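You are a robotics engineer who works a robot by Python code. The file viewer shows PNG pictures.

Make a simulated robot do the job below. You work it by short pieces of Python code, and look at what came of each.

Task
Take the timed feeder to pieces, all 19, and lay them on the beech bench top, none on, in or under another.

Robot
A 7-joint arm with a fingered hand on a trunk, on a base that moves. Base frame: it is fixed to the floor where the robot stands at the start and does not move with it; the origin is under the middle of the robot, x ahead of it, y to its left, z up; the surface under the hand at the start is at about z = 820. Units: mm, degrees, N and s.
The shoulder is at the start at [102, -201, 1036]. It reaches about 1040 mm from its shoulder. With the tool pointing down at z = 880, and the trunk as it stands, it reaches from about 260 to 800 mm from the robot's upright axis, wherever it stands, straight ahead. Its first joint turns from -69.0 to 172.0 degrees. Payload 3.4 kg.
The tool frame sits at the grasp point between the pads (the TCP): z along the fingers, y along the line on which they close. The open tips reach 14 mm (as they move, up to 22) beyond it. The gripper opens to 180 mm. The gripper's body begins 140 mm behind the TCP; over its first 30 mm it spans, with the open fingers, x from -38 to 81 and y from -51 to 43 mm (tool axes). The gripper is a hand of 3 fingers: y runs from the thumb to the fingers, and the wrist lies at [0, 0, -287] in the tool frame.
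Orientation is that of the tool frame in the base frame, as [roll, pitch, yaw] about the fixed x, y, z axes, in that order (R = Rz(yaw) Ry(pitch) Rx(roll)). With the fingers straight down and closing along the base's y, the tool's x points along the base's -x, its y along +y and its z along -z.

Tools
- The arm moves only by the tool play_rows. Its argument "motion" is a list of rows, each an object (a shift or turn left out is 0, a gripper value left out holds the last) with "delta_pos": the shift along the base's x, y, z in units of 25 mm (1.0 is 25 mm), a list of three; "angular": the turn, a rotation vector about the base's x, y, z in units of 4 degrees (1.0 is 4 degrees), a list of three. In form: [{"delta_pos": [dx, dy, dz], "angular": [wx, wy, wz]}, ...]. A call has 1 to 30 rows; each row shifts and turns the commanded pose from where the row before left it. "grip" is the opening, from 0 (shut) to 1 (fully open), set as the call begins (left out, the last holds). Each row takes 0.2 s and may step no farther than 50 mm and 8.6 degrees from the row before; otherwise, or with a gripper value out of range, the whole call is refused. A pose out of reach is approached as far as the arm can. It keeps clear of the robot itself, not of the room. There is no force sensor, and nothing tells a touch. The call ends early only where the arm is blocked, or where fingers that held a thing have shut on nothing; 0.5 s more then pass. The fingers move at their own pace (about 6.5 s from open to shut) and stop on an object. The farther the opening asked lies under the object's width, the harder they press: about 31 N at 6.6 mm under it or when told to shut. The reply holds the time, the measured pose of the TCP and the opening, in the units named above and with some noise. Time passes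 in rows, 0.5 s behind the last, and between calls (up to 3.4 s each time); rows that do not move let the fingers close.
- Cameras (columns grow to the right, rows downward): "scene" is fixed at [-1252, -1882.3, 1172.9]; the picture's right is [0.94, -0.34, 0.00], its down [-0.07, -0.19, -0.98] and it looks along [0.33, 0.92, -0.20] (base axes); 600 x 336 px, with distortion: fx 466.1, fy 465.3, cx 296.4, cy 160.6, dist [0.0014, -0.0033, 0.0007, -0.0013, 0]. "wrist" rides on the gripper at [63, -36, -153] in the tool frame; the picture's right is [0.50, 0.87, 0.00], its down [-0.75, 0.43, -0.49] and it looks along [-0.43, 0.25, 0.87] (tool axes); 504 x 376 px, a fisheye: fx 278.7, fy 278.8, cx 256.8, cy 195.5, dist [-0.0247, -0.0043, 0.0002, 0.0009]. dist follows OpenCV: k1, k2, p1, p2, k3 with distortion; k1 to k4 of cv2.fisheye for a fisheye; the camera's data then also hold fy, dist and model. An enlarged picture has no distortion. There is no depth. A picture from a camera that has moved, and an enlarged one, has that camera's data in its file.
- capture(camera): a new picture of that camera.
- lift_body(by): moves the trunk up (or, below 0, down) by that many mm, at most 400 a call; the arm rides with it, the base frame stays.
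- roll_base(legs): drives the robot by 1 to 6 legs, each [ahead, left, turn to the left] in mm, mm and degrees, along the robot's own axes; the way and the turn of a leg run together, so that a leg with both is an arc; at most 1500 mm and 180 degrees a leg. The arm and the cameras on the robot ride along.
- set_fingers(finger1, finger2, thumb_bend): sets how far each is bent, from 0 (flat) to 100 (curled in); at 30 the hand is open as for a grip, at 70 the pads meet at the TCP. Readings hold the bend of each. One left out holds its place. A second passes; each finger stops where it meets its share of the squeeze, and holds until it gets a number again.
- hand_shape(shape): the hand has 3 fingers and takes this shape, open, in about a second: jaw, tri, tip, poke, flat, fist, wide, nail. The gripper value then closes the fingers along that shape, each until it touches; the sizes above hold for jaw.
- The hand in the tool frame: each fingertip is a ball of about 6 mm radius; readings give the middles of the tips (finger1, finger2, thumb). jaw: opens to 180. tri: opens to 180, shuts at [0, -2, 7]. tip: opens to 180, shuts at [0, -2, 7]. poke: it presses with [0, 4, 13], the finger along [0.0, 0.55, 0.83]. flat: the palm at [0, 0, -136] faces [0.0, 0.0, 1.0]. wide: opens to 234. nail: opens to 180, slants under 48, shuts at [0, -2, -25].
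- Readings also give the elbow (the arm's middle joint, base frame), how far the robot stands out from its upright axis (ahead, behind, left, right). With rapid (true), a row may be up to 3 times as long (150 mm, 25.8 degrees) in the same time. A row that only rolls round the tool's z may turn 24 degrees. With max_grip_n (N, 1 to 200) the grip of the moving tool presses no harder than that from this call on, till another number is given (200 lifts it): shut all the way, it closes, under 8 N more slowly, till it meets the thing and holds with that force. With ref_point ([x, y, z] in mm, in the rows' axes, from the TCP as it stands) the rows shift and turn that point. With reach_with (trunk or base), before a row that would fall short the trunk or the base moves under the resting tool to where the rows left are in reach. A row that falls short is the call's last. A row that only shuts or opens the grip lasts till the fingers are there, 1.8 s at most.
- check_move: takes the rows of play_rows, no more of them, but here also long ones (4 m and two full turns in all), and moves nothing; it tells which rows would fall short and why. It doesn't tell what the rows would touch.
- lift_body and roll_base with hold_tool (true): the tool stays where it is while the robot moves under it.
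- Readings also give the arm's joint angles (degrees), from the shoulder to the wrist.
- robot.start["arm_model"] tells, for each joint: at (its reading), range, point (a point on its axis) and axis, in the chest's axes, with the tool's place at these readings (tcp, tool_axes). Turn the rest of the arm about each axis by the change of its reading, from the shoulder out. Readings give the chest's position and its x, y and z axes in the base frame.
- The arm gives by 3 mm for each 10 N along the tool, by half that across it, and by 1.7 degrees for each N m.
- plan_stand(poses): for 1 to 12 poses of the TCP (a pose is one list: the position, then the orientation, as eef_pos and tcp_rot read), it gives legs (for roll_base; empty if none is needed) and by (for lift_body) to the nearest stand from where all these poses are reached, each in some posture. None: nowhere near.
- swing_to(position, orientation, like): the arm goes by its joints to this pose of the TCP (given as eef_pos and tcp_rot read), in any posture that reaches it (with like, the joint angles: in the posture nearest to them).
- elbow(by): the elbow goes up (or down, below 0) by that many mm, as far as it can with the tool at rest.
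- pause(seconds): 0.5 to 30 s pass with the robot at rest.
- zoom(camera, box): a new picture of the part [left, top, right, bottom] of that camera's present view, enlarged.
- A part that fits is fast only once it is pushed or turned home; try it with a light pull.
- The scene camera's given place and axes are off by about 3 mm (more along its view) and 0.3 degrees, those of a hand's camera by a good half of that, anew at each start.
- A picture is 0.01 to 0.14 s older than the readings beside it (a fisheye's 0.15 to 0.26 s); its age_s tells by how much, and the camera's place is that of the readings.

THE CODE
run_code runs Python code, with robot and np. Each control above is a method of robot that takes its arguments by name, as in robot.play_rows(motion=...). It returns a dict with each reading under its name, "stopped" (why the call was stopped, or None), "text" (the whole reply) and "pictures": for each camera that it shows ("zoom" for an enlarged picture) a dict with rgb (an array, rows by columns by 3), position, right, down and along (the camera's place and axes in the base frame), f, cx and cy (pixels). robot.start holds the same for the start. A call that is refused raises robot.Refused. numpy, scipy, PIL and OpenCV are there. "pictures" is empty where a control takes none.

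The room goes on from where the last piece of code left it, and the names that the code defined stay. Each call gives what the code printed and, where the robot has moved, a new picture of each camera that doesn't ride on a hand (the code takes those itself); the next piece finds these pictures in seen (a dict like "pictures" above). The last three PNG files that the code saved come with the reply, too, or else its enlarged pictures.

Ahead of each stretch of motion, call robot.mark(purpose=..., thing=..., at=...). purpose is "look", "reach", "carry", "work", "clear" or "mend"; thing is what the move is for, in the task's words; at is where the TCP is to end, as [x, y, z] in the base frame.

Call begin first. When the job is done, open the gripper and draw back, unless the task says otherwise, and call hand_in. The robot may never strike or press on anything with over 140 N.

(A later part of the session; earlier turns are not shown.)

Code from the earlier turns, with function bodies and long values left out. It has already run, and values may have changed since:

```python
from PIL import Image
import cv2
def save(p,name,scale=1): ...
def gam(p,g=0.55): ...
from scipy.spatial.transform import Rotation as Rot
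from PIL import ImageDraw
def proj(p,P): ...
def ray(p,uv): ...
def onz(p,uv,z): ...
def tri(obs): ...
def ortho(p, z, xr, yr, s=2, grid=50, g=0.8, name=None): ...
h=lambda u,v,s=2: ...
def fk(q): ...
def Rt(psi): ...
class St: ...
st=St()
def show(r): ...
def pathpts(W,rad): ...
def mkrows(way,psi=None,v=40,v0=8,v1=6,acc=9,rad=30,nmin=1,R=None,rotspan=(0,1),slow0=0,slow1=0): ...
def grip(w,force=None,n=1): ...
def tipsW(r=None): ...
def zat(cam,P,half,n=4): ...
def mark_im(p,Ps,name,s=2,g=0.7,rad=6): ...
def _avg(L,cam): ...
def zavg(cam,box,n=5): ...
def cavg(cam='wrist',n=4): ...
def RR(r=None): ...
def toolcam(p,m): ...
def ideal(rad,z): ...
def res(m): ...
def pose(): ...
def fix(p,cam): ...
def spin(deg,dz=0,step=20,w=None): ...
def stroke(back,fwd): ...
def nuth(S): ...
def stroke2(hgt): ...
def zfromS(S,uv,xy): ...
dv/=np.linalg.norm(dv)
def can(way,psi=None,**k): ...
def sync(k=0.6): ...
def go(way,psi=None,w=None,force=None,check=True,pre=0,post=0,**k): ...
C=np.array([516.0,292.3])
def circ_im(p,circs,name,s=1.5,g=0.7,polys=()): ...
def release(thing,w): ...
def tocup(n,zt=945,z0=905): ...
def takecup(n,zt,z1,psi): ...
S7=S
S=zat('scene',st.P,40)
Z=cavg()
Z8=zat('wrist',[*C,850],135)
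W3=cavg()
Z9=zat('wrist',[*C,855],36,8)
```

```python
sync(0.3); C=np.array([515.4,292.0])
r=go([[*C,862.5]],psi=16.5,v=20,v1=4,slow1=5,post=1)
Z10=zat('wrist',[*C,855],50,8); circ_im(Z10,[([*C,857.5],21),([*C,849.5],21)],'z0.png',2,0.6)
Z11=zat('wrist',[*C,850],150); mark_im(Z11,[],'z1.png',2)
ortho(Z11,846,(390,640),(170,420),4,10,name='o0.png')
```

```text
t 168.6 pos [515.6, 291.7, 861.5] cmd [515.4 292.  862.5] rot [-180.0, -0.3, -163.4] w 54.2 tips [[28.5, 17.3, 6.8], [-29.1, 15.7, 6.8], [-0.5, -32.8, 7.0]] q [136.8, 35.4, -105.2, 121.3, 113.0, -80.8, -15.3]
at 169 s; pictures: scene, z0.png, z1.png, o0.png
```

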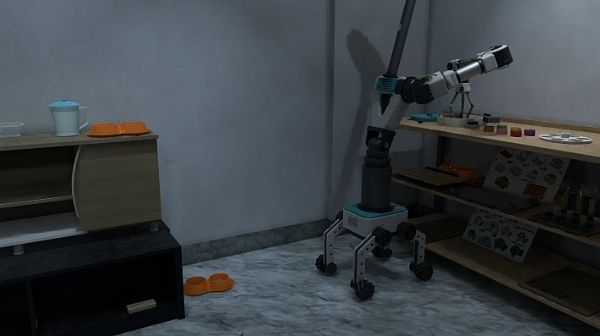

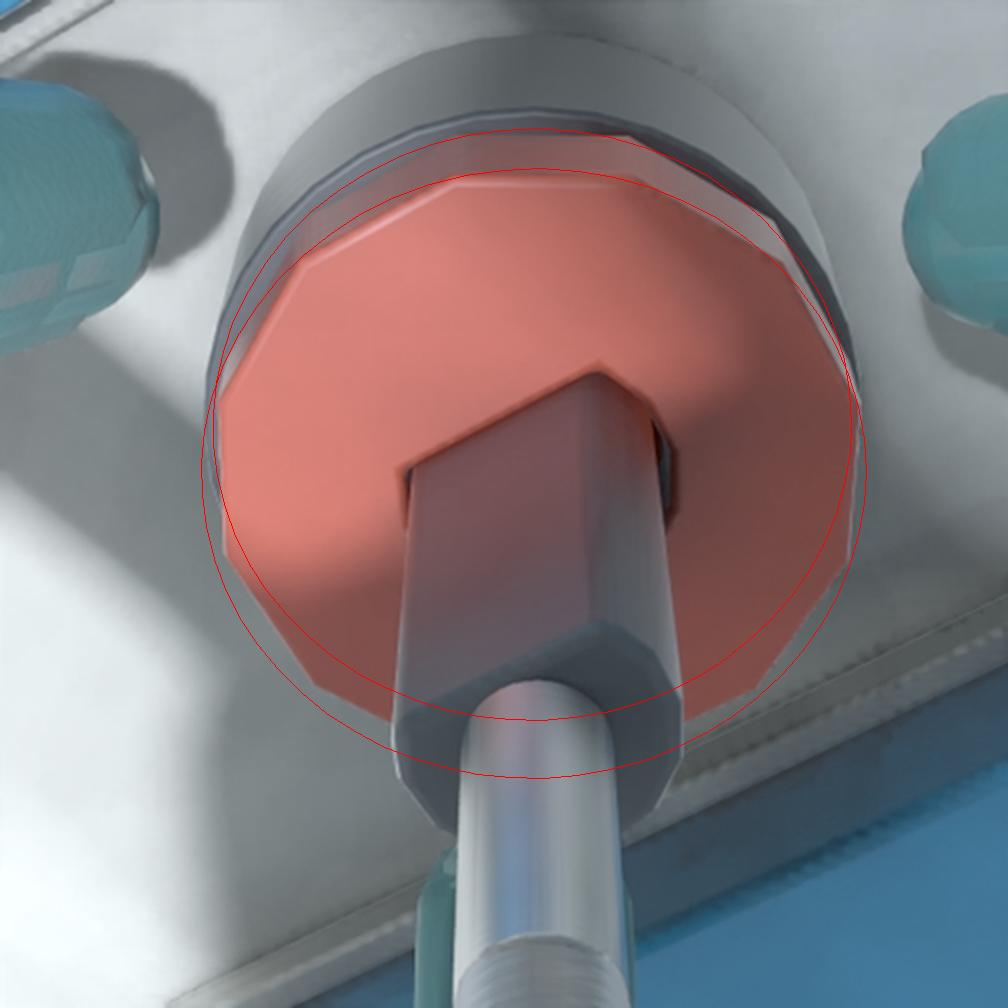

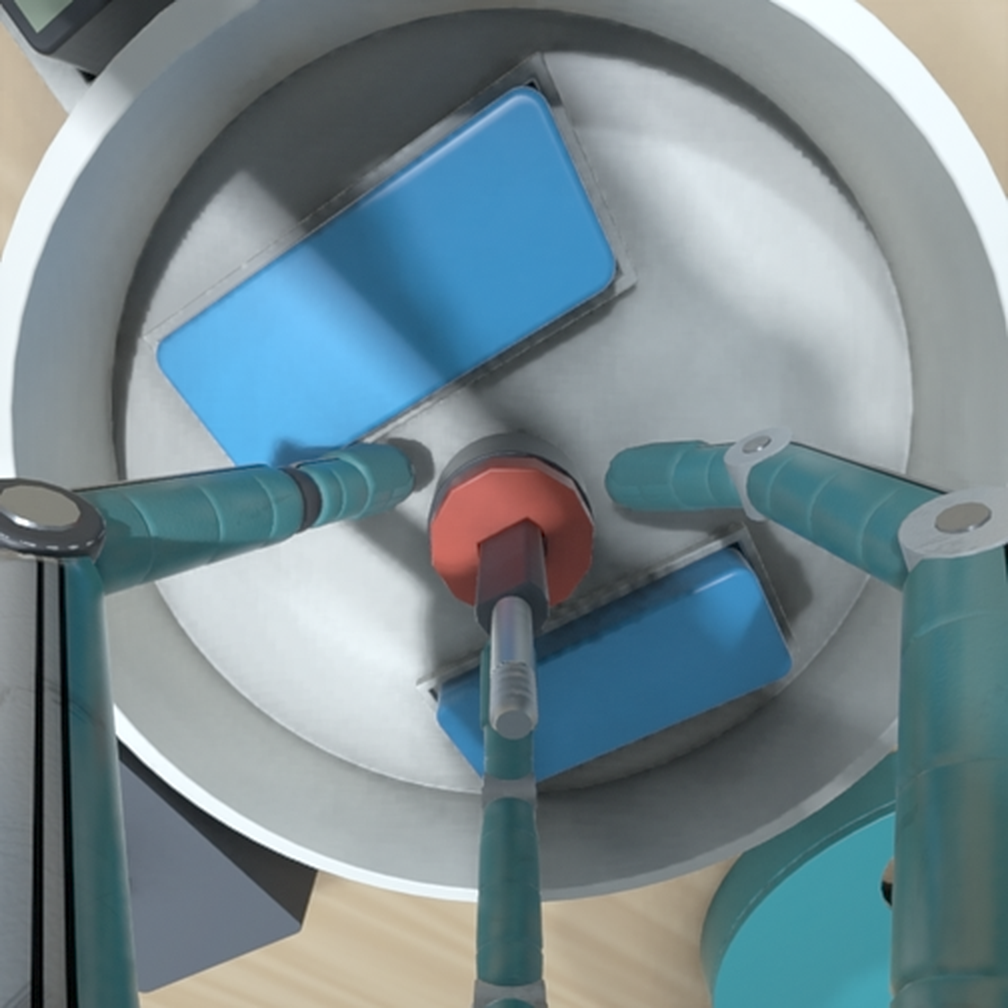

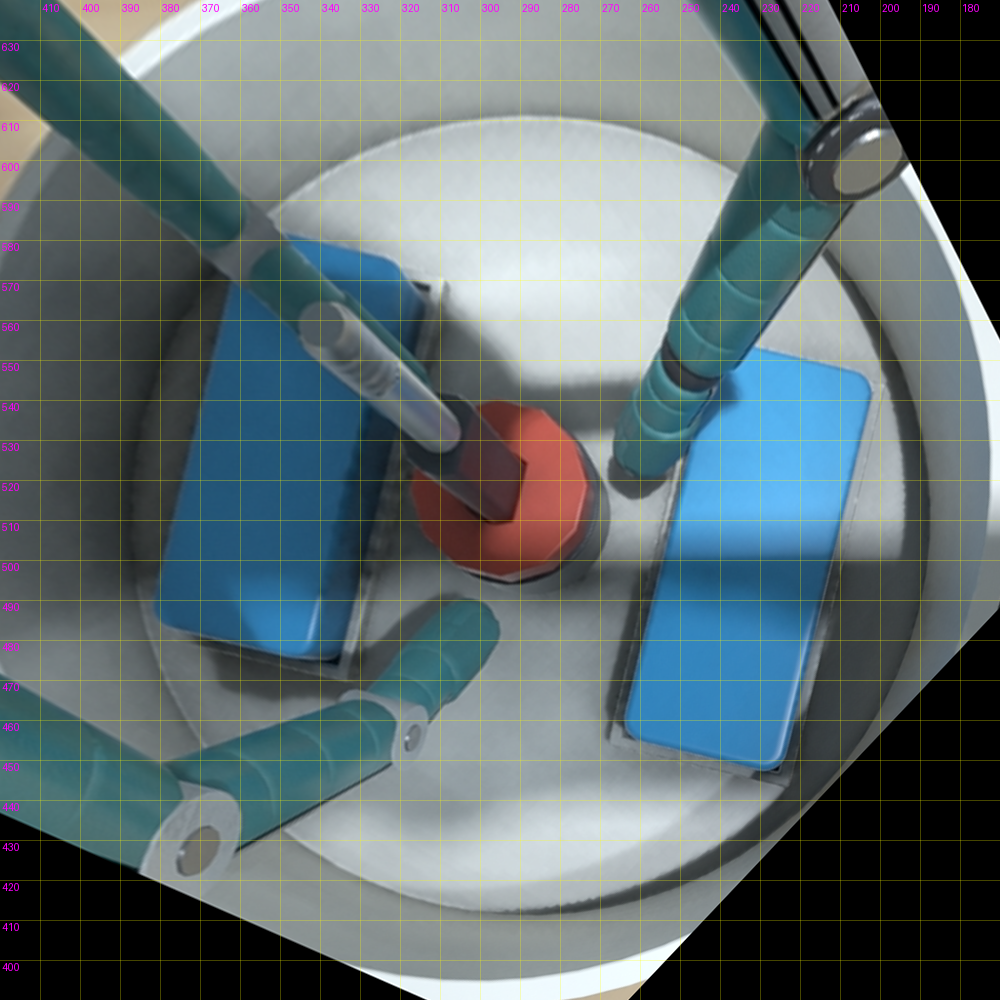

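```python
from scipy.optimize import brentq
def zscale(pa,a1,a2,pb,b1,b2):
    f=lambda z:np.linalg.norm(onz(pa,h(*a1),z)-onz(pa,h(*a2),z))-np.linalg.norm(onz(pb,h(*b1),z)-onz(pb,h(*b2),z))
    z=brentq(f,780,930); return round(z,1),round(np.linalg.norm(onz(pa,h(*a1),z)-onz(pa,h(*a2),z)),1)
print('washer',zscale(Z9,(223,385),(852,430),Z10,(219,404),(861,403)), tri([(Z9,h(223,385)),(Z10,h(219,404))]),tri([(Z9,h(852,430)),(Z10,h(861,403))]))
print('fence',zscale(Z8,(222,404),(613,386),Z11,(143,337),(637,282)),zscale(Z8,(416,716),(549,203),Z11,(416,685),(540,55)))
print('pack',zscale(Z8,(236,412),(597,378),Z11,(158,350),(614,272)),zscale(Z8,(236,412),(727,712),Z11,(158,350),(791,668)))
print(tri([(Z8,h(727,712)),(Z11,h(791,668))]),tri([(Z8,h(416,716)),(Z11,h(416,685))]),tri([(Z8,h(507,675)),(Z11,h(514,723))]))
for z in (852,854,856,858):
    a=onz(Z10,h(219,404),z); b=onz(Z10,h(851,560),z); print(z,np.linalg.norm(a-b),(a+b)/2)
```

```text
washer (856.9, np.float64(40.1)) (array([523.5, 273. , 863. ]), [0.1, 0.1]) (array([496.1, 301.4, 858.4]), [0.3, 0.3])
fence (838.6, np.float64(117.7)) (834.6, np.float64(162.6))
pack (843.2, np.float64(107.3)) (845.8, np.float64(187.3))
(array([484.4, 378.7, 848.6]), [0.6, 0.6]) (array([572.8, 311.1, 841. ]), [0.3, 0.3]) (array([513.9, 290.3, 929. ]), [0.3, 0.3])
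852 42.86157301966918 [516.3 293.7 852. ]
854 42.33388976952502 [515.7 293.  854. ]
856 41.806206519380886 [515.1 292.3 856. ]
858 41.27852326923667 [514.6 291.7 858. ]
at 169 s; pictures: none, as the robot has not moved
```

```python
sync(0.3)
r=go([[*C,860.3]],w=0,force=10,nmin=4,check=False)
Z=zat('wrist',[*C,855],70,3); mark_im(Z,[],'z2.png',1.3)
robot.mark(purpose='carry',thing='red washer of the timed feeder',at=[330,510,835])
r=go([[*C,948]],v=10,v0=3,acc=1.5,v1=10)
S=zat('scene',[525,274,920],20); mark_im(S,list(tipsW()),'z1.png',2); S8=S
Z12=zat('wrist',[*C,850],135); mark_im(Z12,[],'z0.png',2)
```

```text
t 170.5 pos [516.4, 291.8, 861.0] cmd [515.4 292.  860.3] rot [-180.0, -0.3, -163.4] w 37.5 tips [[21.5, 11.7, 7.8], [-22.5, 12.9, 6.1], [0.2, -23.8, 6.9]] q [136.7, 35.5, -105.2, 121.2, 112.9, -80.9, -15.4] 
t 173.3 pos [518.2, 290.8, 946.1] cmd [515.4 292.  948. ] rot [-180.0, -0.3, -163.4] w 37.4 tips [[21.5, 11.7, 7.8], [-22.5, 12.9, 6.1], [0.2, -23.8, 6.9]] q [142.9, 34.6, -99.7, 114.9, 121.9, -88.8, -18.7]
at 173 s; pictures: scene, z2.png, z1.png, z0.png
```

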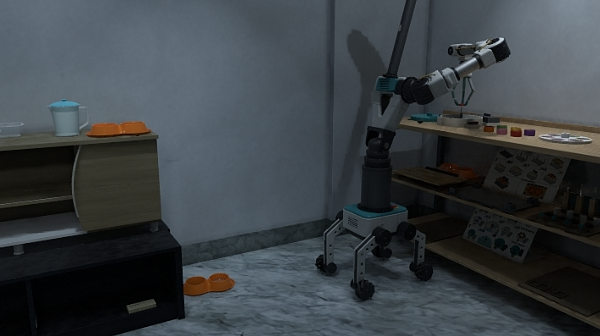

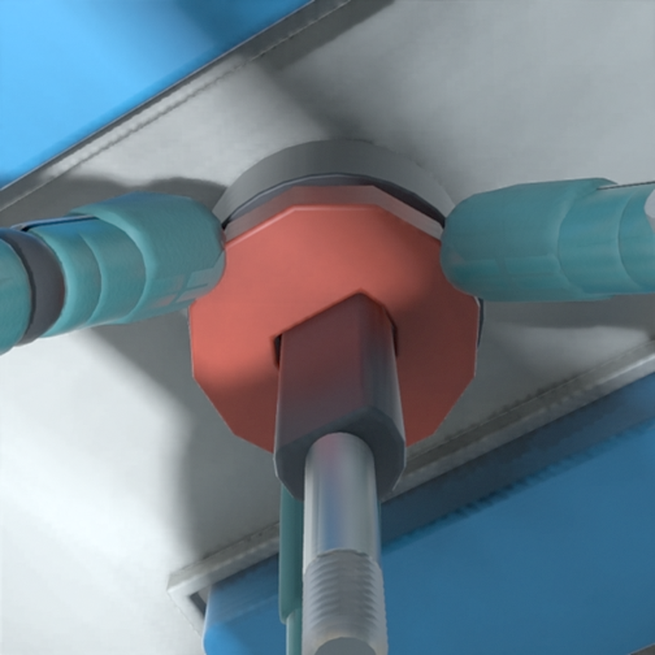

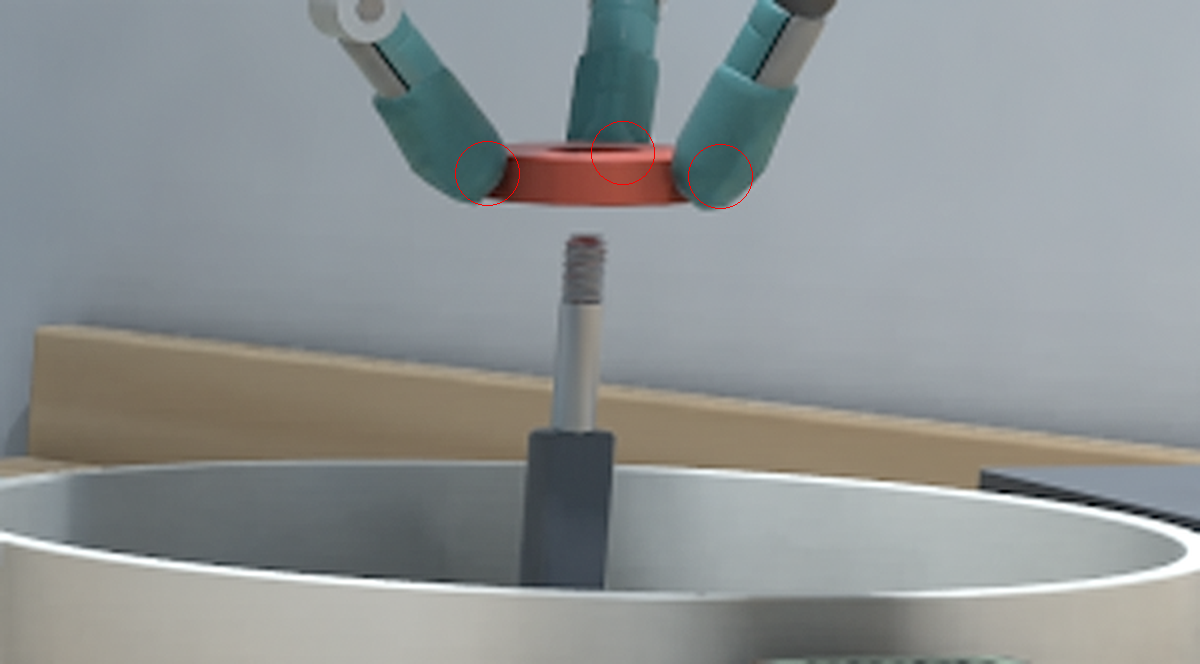

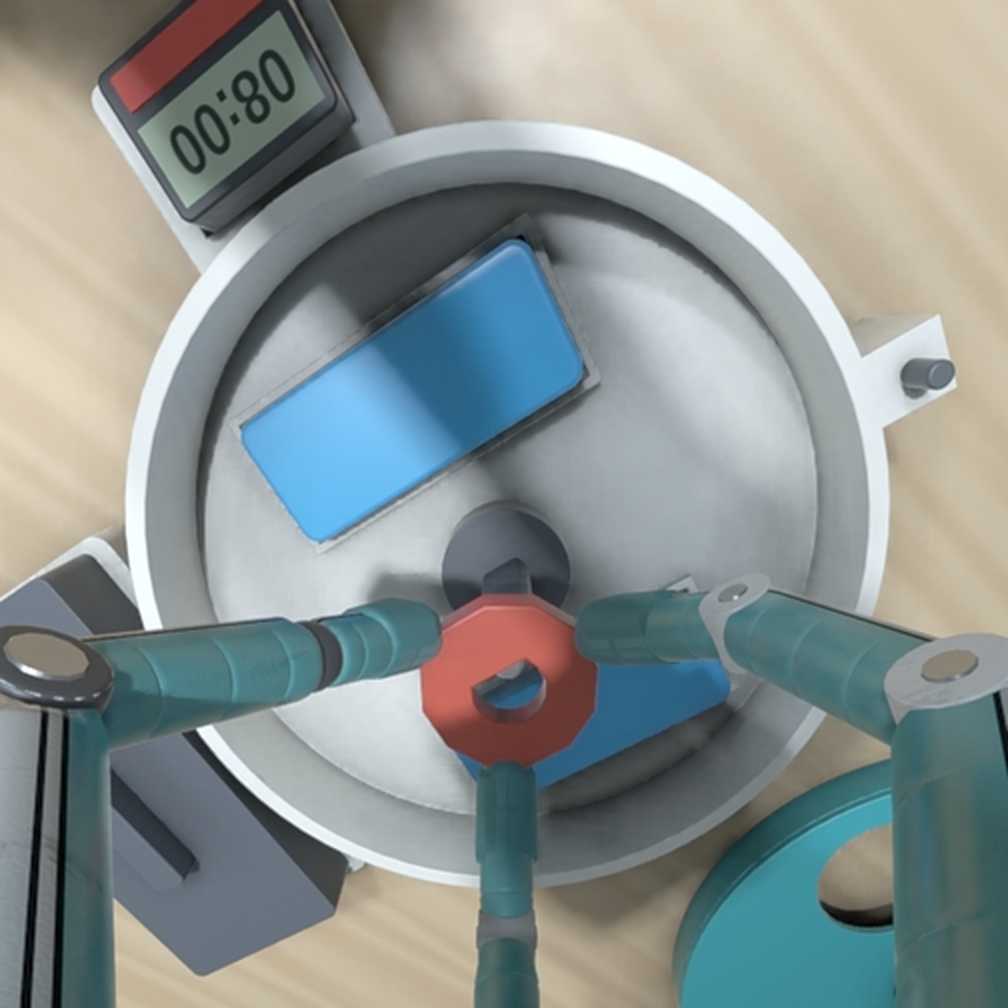

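```python
FA=np.radians(-13.3); ex=np.array([np.cos(FA),np.sin(FA)]); ey=np.array([-np.sin(FA),np.cos(FA)])
def F(a,b,z=None):
    p_=C+a*ex+b*ey; return p_ if z is None else np.r_[p_,z]
def toF(P): d=np.array(P[:2])-C; return np.r_[d@ex,d@ey,P[2:]]
def orthoF(p,z,ar,br,s=6,grid=10,g=0.7,name=None):
    # picture: right=+a, up=+b
    A=ar[0]+np.arange(int((ar[1]-ar[0])*s))/s; B=br[1]-np.arange(int((br[1]-br[0])*s))/s
    BB,AA=np.meshgrid(B,A,indexing='ij'); XY=C+AA[...,None]*ex+BB[...,None]*ey
    uv=proj(p,np.concatenate([XY,np.full_like(AA,z)[...,None]],-1)).astype(np.float32)
    im=Image.fromarray(cv2.remap(gam(p,g)['rgb'],uv[...,0],uv[...,1],cv2.INTER_CUBIC)); d=ImageDraw.Draw(im,'RGBA')
    for a in np.arange(np.ceil(ar[0]/grid)*grid,ar[1],grid):
        u=(a-ar[0])*s; d.line([(u,0),(u,im.height)],fill=(255,255,0,60)); d.text((u+2,2),'%d'%a,fill=(255,0,255,255))
    for b in np.arange(np.ceil(br[0]/grid)*grid,br[1],grid):
        v=(br[1]-b)*s; d.line([(0,v),(im.width,v)],fill=(255,255,0,60)); d.text((2,v+1),'%d'%b,fill=(255,0,255,255))
    if name: im.save(name)
    print('cam in F',toF(p['position'])); return im
orthoF(Z11,844,(-75,75),(10,100),10,5,name='o0.png')
orthoF(Z11,844,(-75,75),(-115,-25),10,5,name='o1.png')
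orthoF(Z8,871,(-130,130),(-130,130),4,10,name='o2.png');
```

```text
cam in F [ -33.6  -62.3 1014.5]
cam in F [ -33.6  -62.3 1014.5]
cam in F [ -29.2  -63.8 1087.5]
at 173 s; pictures: o0.png, o1.png, o2.png
```

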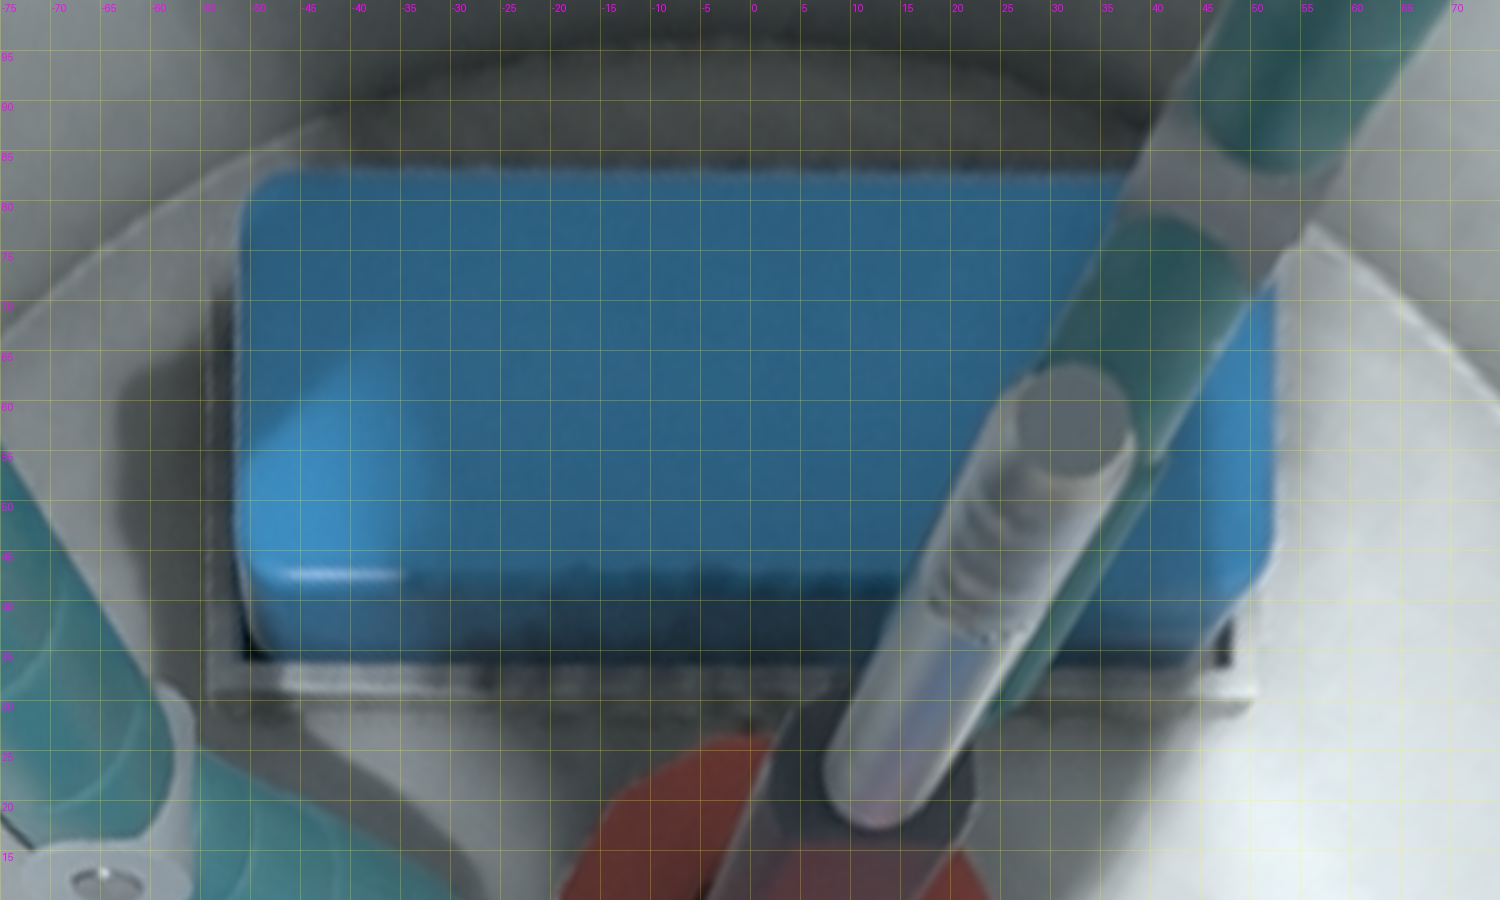

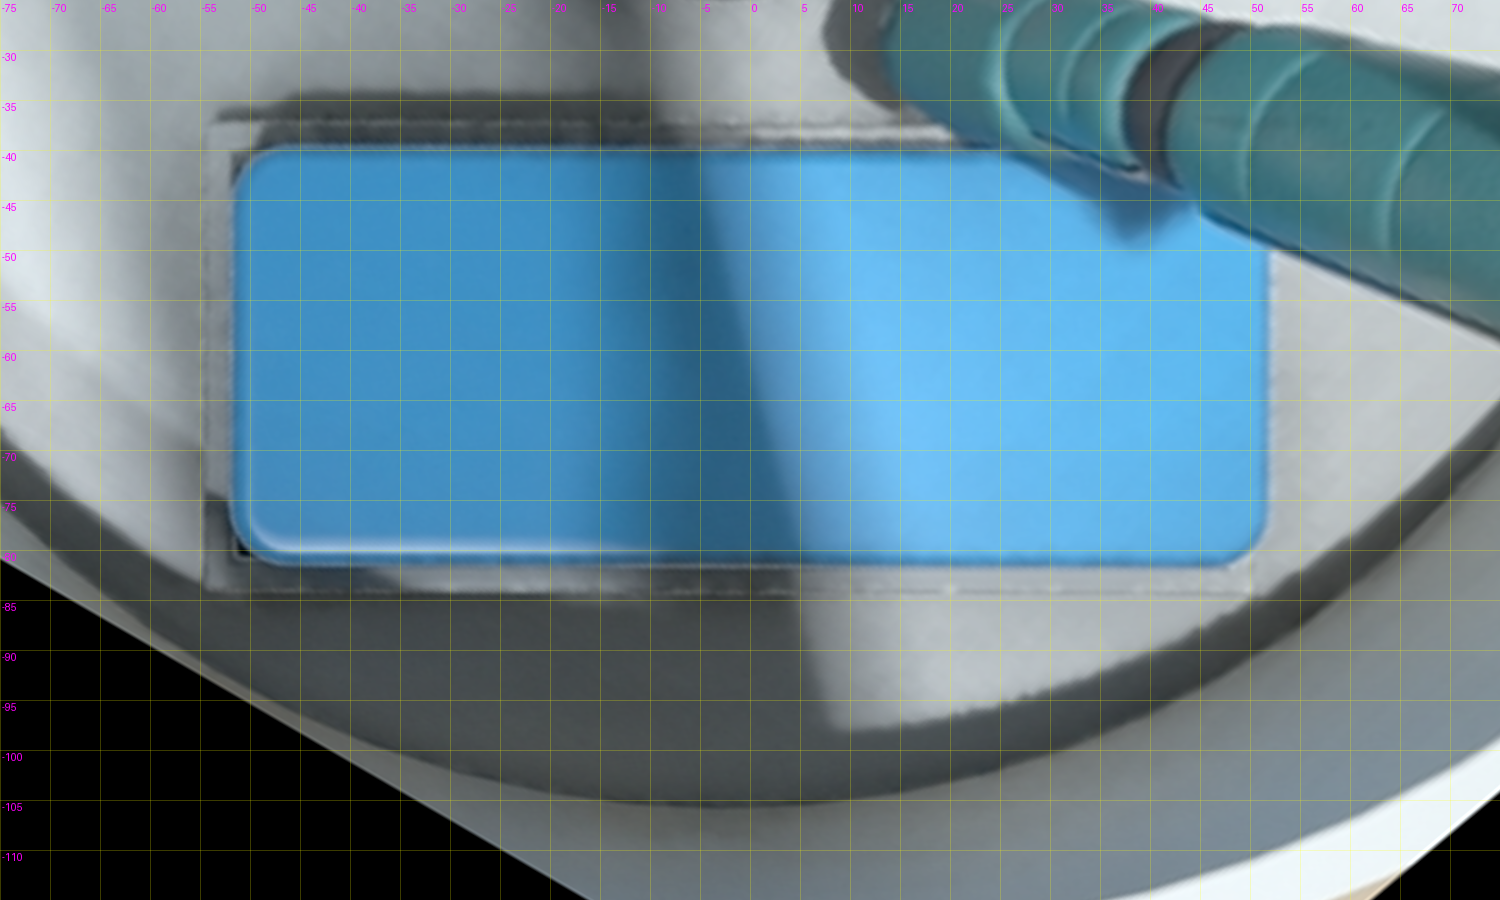

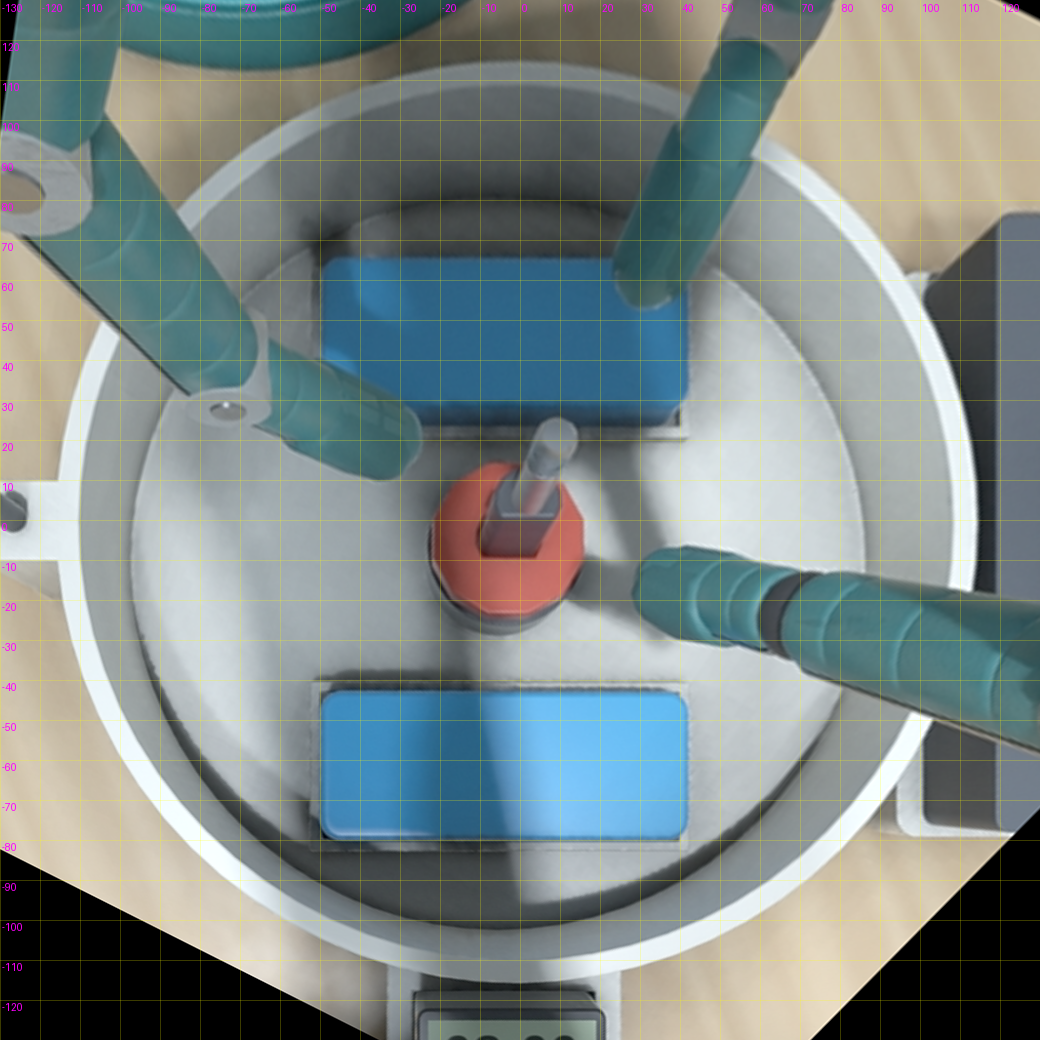

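```python
sync(0.3)
robot.mark(purpose='carry',thing='red washer of the timed feeder',at=[322,515,834])
r=go([[*C,965],[322,515,935],[322,515,834]],psi=95,rad=25,v0=10,slow1=6,v1=3,rotspan=(0.05,0.85))
S=zat('scene',st.P,20); mark_im(S,[],'z1.png',1.5)
Z=zat('wrist',st.P,120); mark_im(Z,[],'z0.png',1.5)
```

```text
t 177.3 pos [320.3, 516.2, 834.8] cmd [322. 515. 834.] rot [-180.0, 0.3, -85.2] w 37.7 tips [[19.7, 12.7, 6.1], [-22.5, 12.9, 6.1], [0.2, -23.8, 6.9]] q [128.7, 0.6, -91.5, 118.3, 109.3, -78.4, -58.6]
at 177 s; pictures: scene, z1.png, z0.png
```

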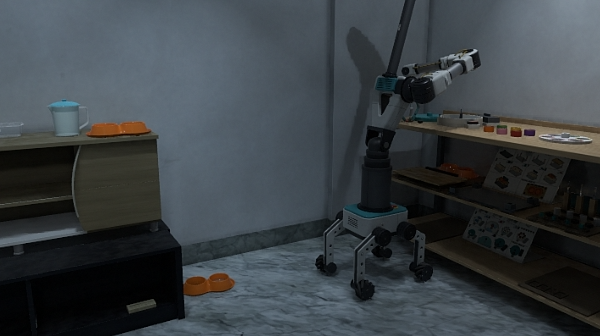

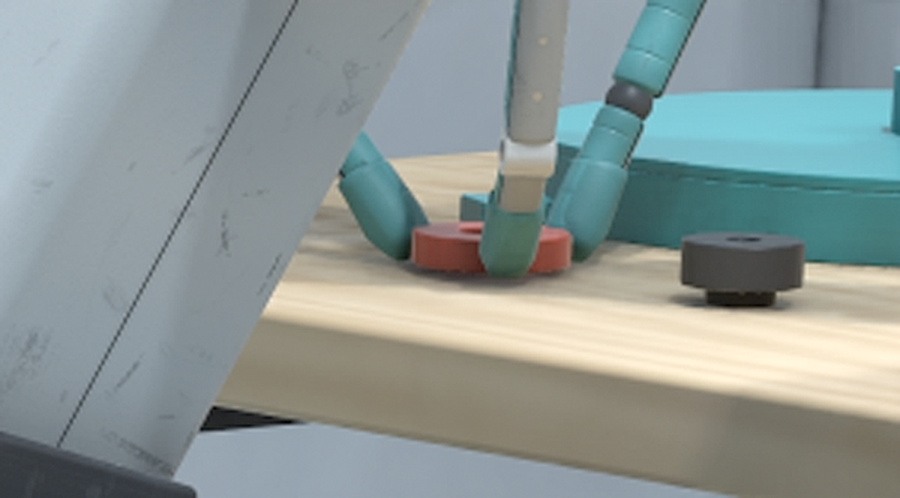

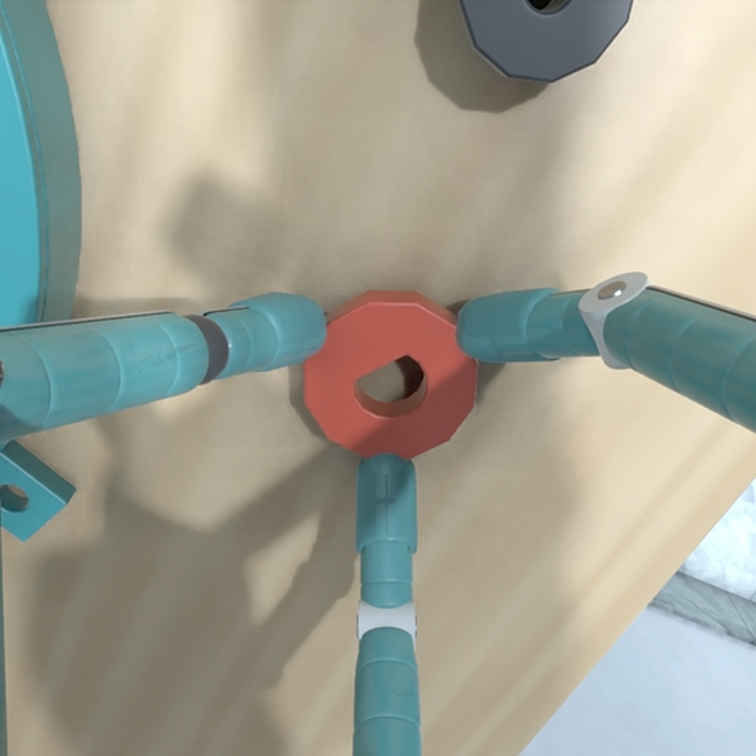

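```python
def Rtilt(psi,t):  # top of the hand leans toward the fingers' side
    return Rt(psi)*Rot.from_euler('x',t,degrees=True)
print(Rtilt(166.7,3).apply([0,0,-100]),ey)
release('red washer',54)
robot.mark(purpose='reach',thing='ice pack of the timed feeder',at=list(F(0,51,848)))
r=go([[*st.P[:2],930],F(0,49,965),F(0,49,864)],R=Rtilt(166.7,3),w=67,rad=28,v0=10,slow0=10,v1=6,rotspan=(0.08,0.72),post=2)
Z13=zat('wrist',F(0,50,850),125); 
rect=lambda a0,a1,b0,b1,z:[F(a0,b0,z),F(a1,b0,z),F(a1,b1,z),F(a0,b1,z)]
circ_im(Z13,[([*C,871],109)],'z0.png',2,polys=[rect(-51,51,40,81,846)])
orthoF(Z13,846,(-75,75),(0,120),6,10,name='o0.png'); print([toF(t) for t in tipsW()])
```

```text
[-1.2 -5.1 99.9] [0.2 1. ]
t 178.4 pos [320.5, 515.8, 834.8] cmd [322. 515. 834.] rot [-180.0, 0.3, -85.2] w 54.9 tips [[27.9, 17.1, 7.2], [-28.8, 17.1, 7.1], [-0.3, -32.3, 7.7]] q [128.7, 0.6, -91.5, 118.4, 109.2, -78.4, -58.6] 
t 182.6 pos [527.1, 340.7, 863.8] cmd [526.7 339.7 864. ] rot [-176.7, 0.2, -13.3] w 67.6 tips [[34.0, 20.1, 7.0], [-34.6, 20.3, 6.9], [-0.5, -40.4, 6.5]] q [113.7, 32.5, -79.6, 117.8, 101.1, -96.7, -159.2] 
cam in F [  61.    78.2 1017.9]
[array([ 34.2,  30.4, 855.5]), array([-34.4,  30.2, 855.9]), array([ -0.3,  90.8, 859.6])]
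at 183 s; pictures: scene, z0.png, o0.png
```

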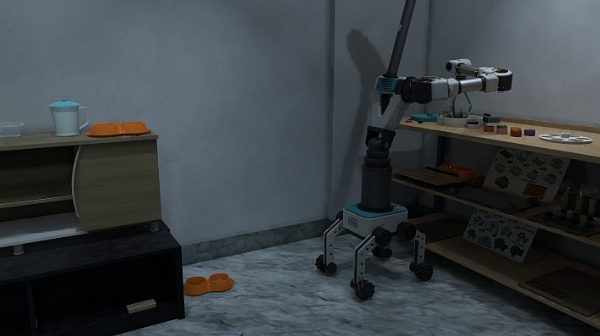

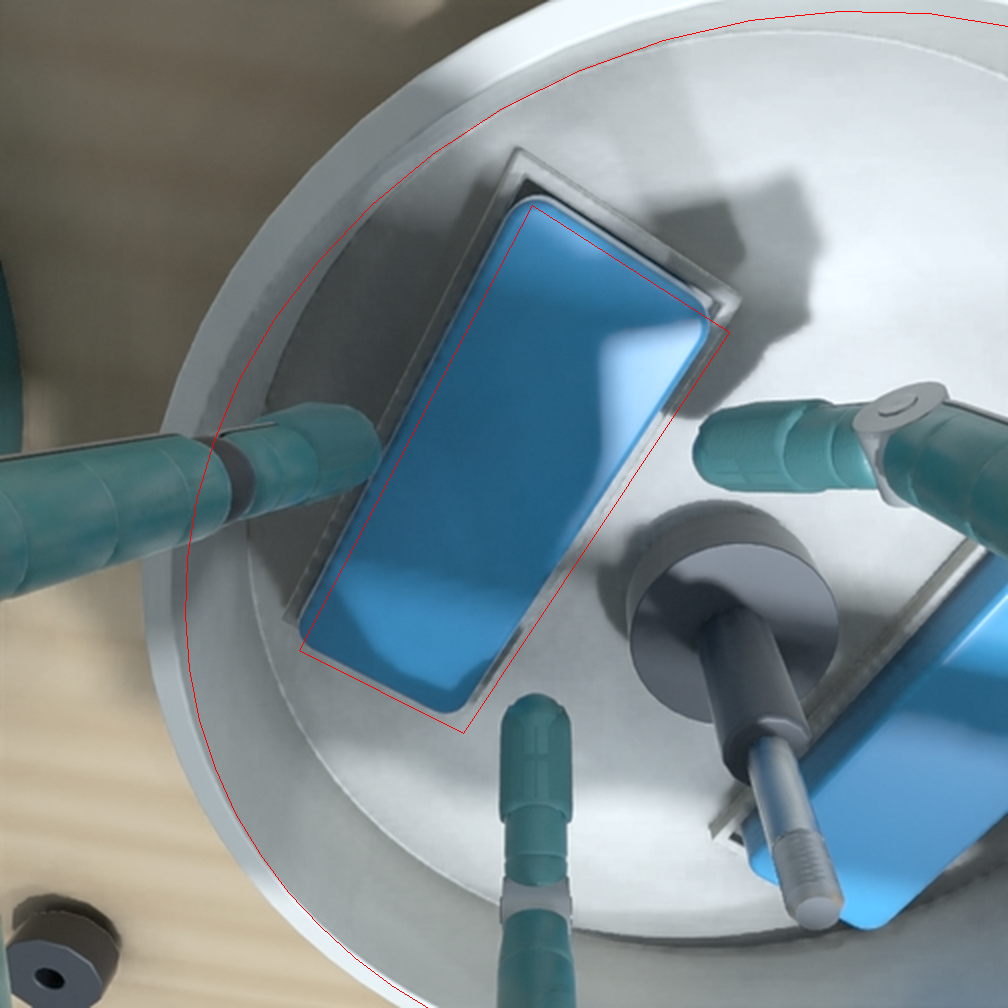

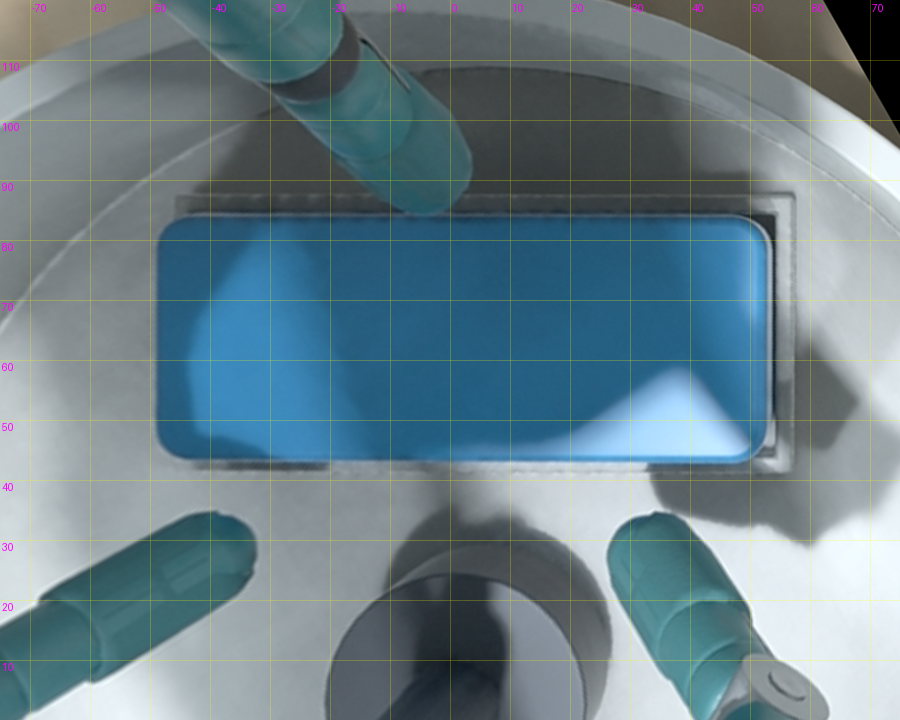

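```python
r=go([F(1.5,51.3,857),F(1.5,51.3,848)],v=5,v0=4,v1=4,rad=3)
r=go([F(1.5,53.3,848)],w=0,force=14,nmin=3,check=False)
Z=zat('wrist',F(0,50,850),125); mark_im(Z,[],'z0.png',1.5)
robot.mark(purpose='carry',thing='ice pack of the timed feeder',at=[690,-140,838])
r=go([F(1.5,53.3,870)],v=7,v0=3,acc=2,v1=7)
Z=zat('wrist',st.P,125); mark_im(Z,[],'z1.png',1.5)
S=zat('scene',[525,274,880],32); mark_im(S,[],'z2.png',1.5)
```

```text
t 183.9 pos [527.9, 340.4, 847.4] cmd [528.7 341.6 848. ] rot [-176.7, 0.2, -13.3] w 67.6 tips [[34.0, 20.1, 7.0], [-34.6, 20.3, 6.9], [-0.5, -40.4, 6.5]] q [112.1, 32.5, -80.5, 118.0, 99.1, -95.8, -159.3] 
t 187.9 pos [530.8, 342.2, 846.7] cmd [529.1 343.5 848. ] rot [-176.8, 0.2, -13.3] w 44.1 tips [[6.1, 13.6, 4.0], [-11.7, 13.0, 4.9], [-0.3, -35.1, 6.7]] q [112.1, 32.2, -80.5, 117.5, 99.1, -95.9, -159.6] 
t 189.1 pos [528.5, 342.1, 869.9] cmd [529.1 343.5 870. ] rot [-176.7, 0.2, -13.3] w 45.5 tips [[6.4, 10.8, 4.2], [-12.6, 10.5, 3.1], [-0.2, -38.4, 7.0]] q [113.7, 31.7, -78.8, 116.7, 101.4, -97.5, -159.4]
at 189 s; pictures: scene, z0.png, z1.png, z2.png
```

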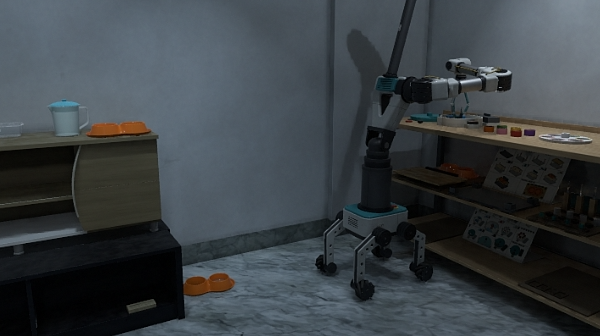

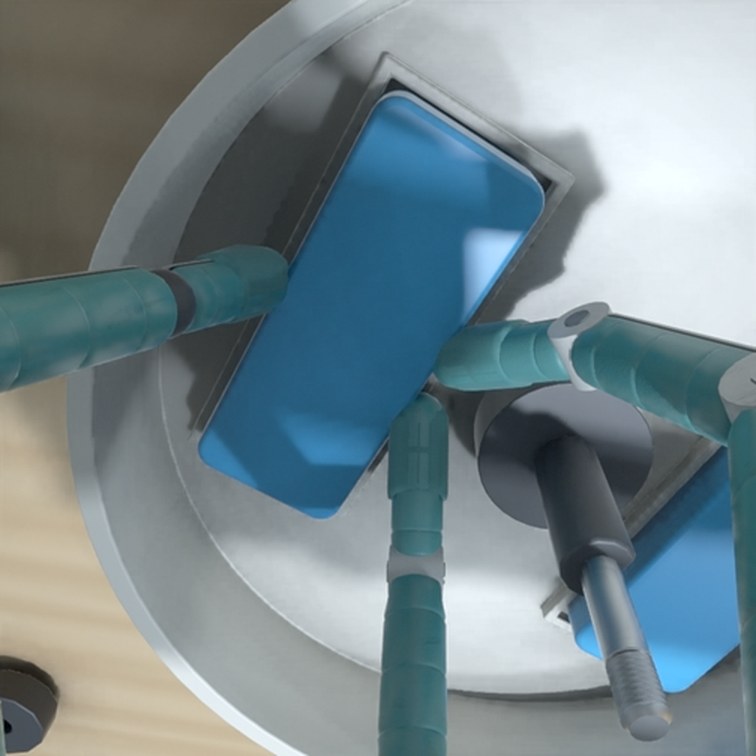

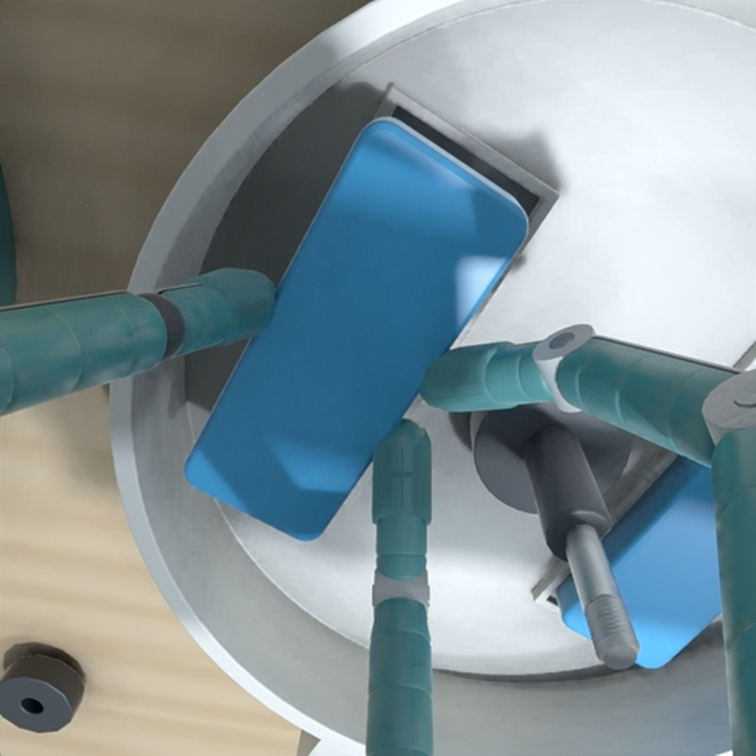

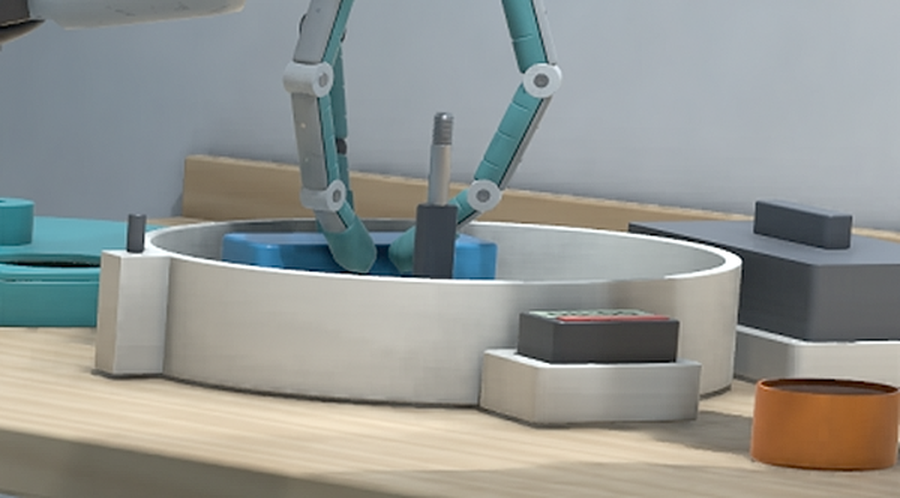

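```python
robot.mark(purpose='carry',thing='ice pack of the timed feeder',at=[690,-135,836])
r=go([F(1.5,53.3,975),[620,150,960],[690,-135,900],[690,-135,836]],R=Rtilt(0,2),rad=25,v0=8,slow0=20,slow1=6,v1=4,rotspan=(0.15,0.93))
S=zat('scene',st.P,25); mark_im(S,[],'z1.png',1.5)
Z=cavg(); mark_im(Z,[],'z0.png',2)
```

```text
t 197.6 pos [689.8, -135.6, 838.3] cmd [ 690. -135.  836.] rot [-177.8, 0.3, -179.8] w 46.8 tips [[6.6, 11.2, 3.9], [-12.6, 10.5, 3.1], [-0.2, -38.4, 7.0]] q [120.8, 67.6, -96.2, 89.5, 93.0, -98.5, -57.7]
at 198 s; pictures: scene, z1.png, z0.png
```

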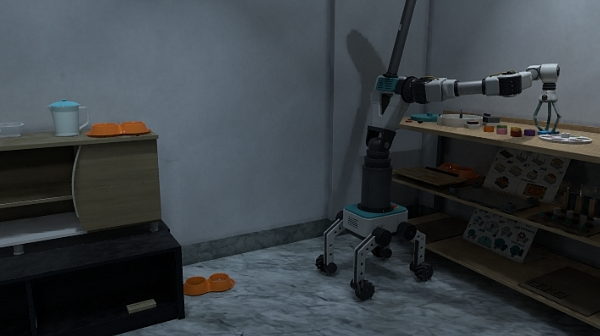

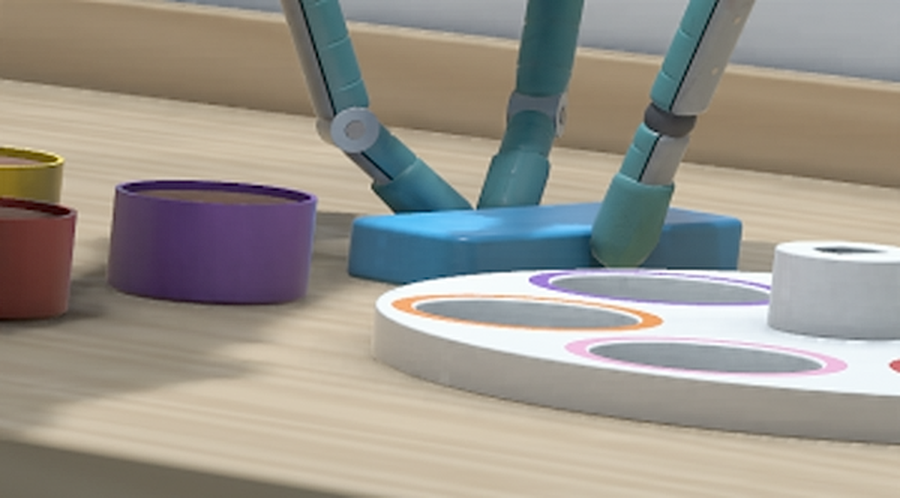

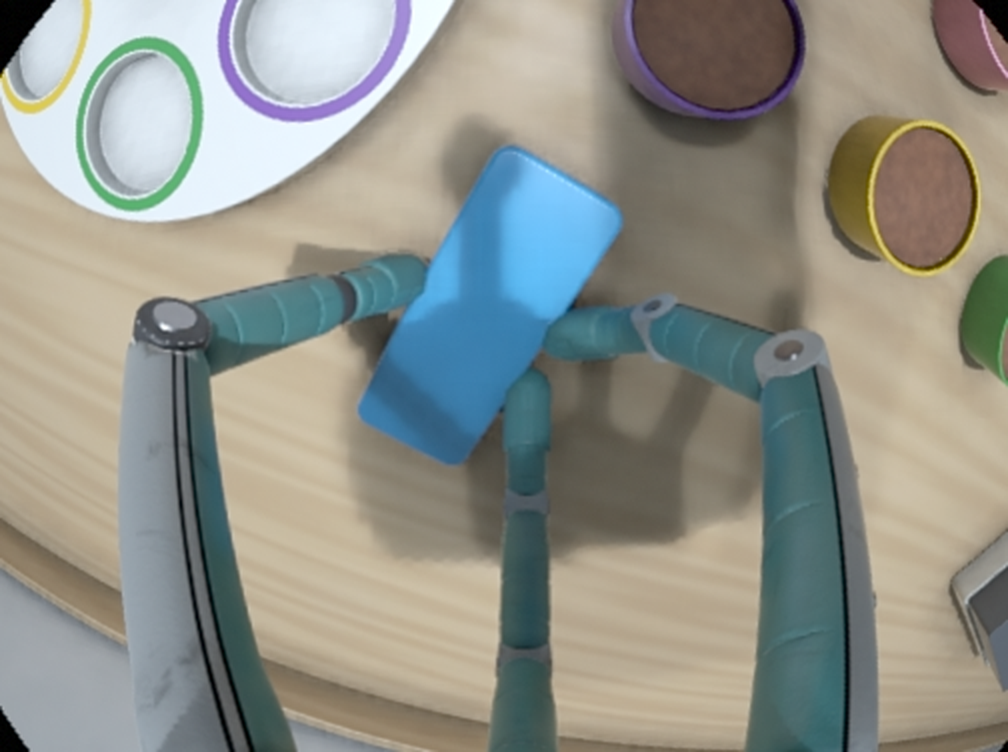

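```python
def release2(thing,w,dy,n=4,dz=0):
    P=st.P+st.R.apply([0,dy,0])*[1,1,0]+[0,0,dz]
    robot.mark(purpose='clear',thing=thing+' of the timed feeder',at=[float(x) for x in P]); go([P],w=w,nmin=n,check=False); sync(0.3)
release2('ice pack',67,-2.5,5)
Z=cavg(); mark_im(Z,[],'z1.png',1.5)
robot.mark(purpose='reach',thing='ice pack of the timed feeder',at=list(F(0,-51,848)))
r=go([[*st.P[:2],905],F(0,-49,955),F(0,-49,864)],R=Rtilt(-13.3,3),rad=28,v0=8,slow0=10,v1=6,rotspan=(0.08,0.72),post=2)
Z14=zat('wrist',F(0,-50,850),125); 
circ_im(Z14,[([*C,871],109)],'z0.png',2,polys=[rect(-51,51,-40,-81,846)])
W4=cavg()
orthoF(W4,846,(-75,75),(-180,0),6,10,name='o0.png'); print([toF(t) for t in tipsW()])
```

```text
t 199.9 pos [689.2, -137.9, 836.4] cmd [ 690.  -137.5  836. ] rot [-177.7, 0.0, 179.9] w 66.9 tips [[35.5, 19.8, 7.2], [-34.0, 19.4, 6.6], [0.2, -39.6, 6.5]] q [120.6, 67.8, -96.1, 89.0, 93.0, -98.5, -58.3] 
t 204.9 pos [503.7, 244.7, 863.7] cmd [504.1 244.3 864. ] rot [-176.9, 0.0, 166.8] w 66.9 tips [[35.5, 19.8, 7.2], [-34.0, 19.4, 6.6], [0.2, -39.6, 6.5]] q [128.2, 42.4, -94.2, 125.6, 110.1, -92.5, 16.4] 
cam in F [ -60.9  -77.9 1017.9]
[array([-36. , -29.4, 855.4]), array([ 33.5, -29.6, 856.1]), array([ -0.6, -88.6, 859.4])]
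at 205 s; pictures: scene, z1.png, z0.png, o0.png
```

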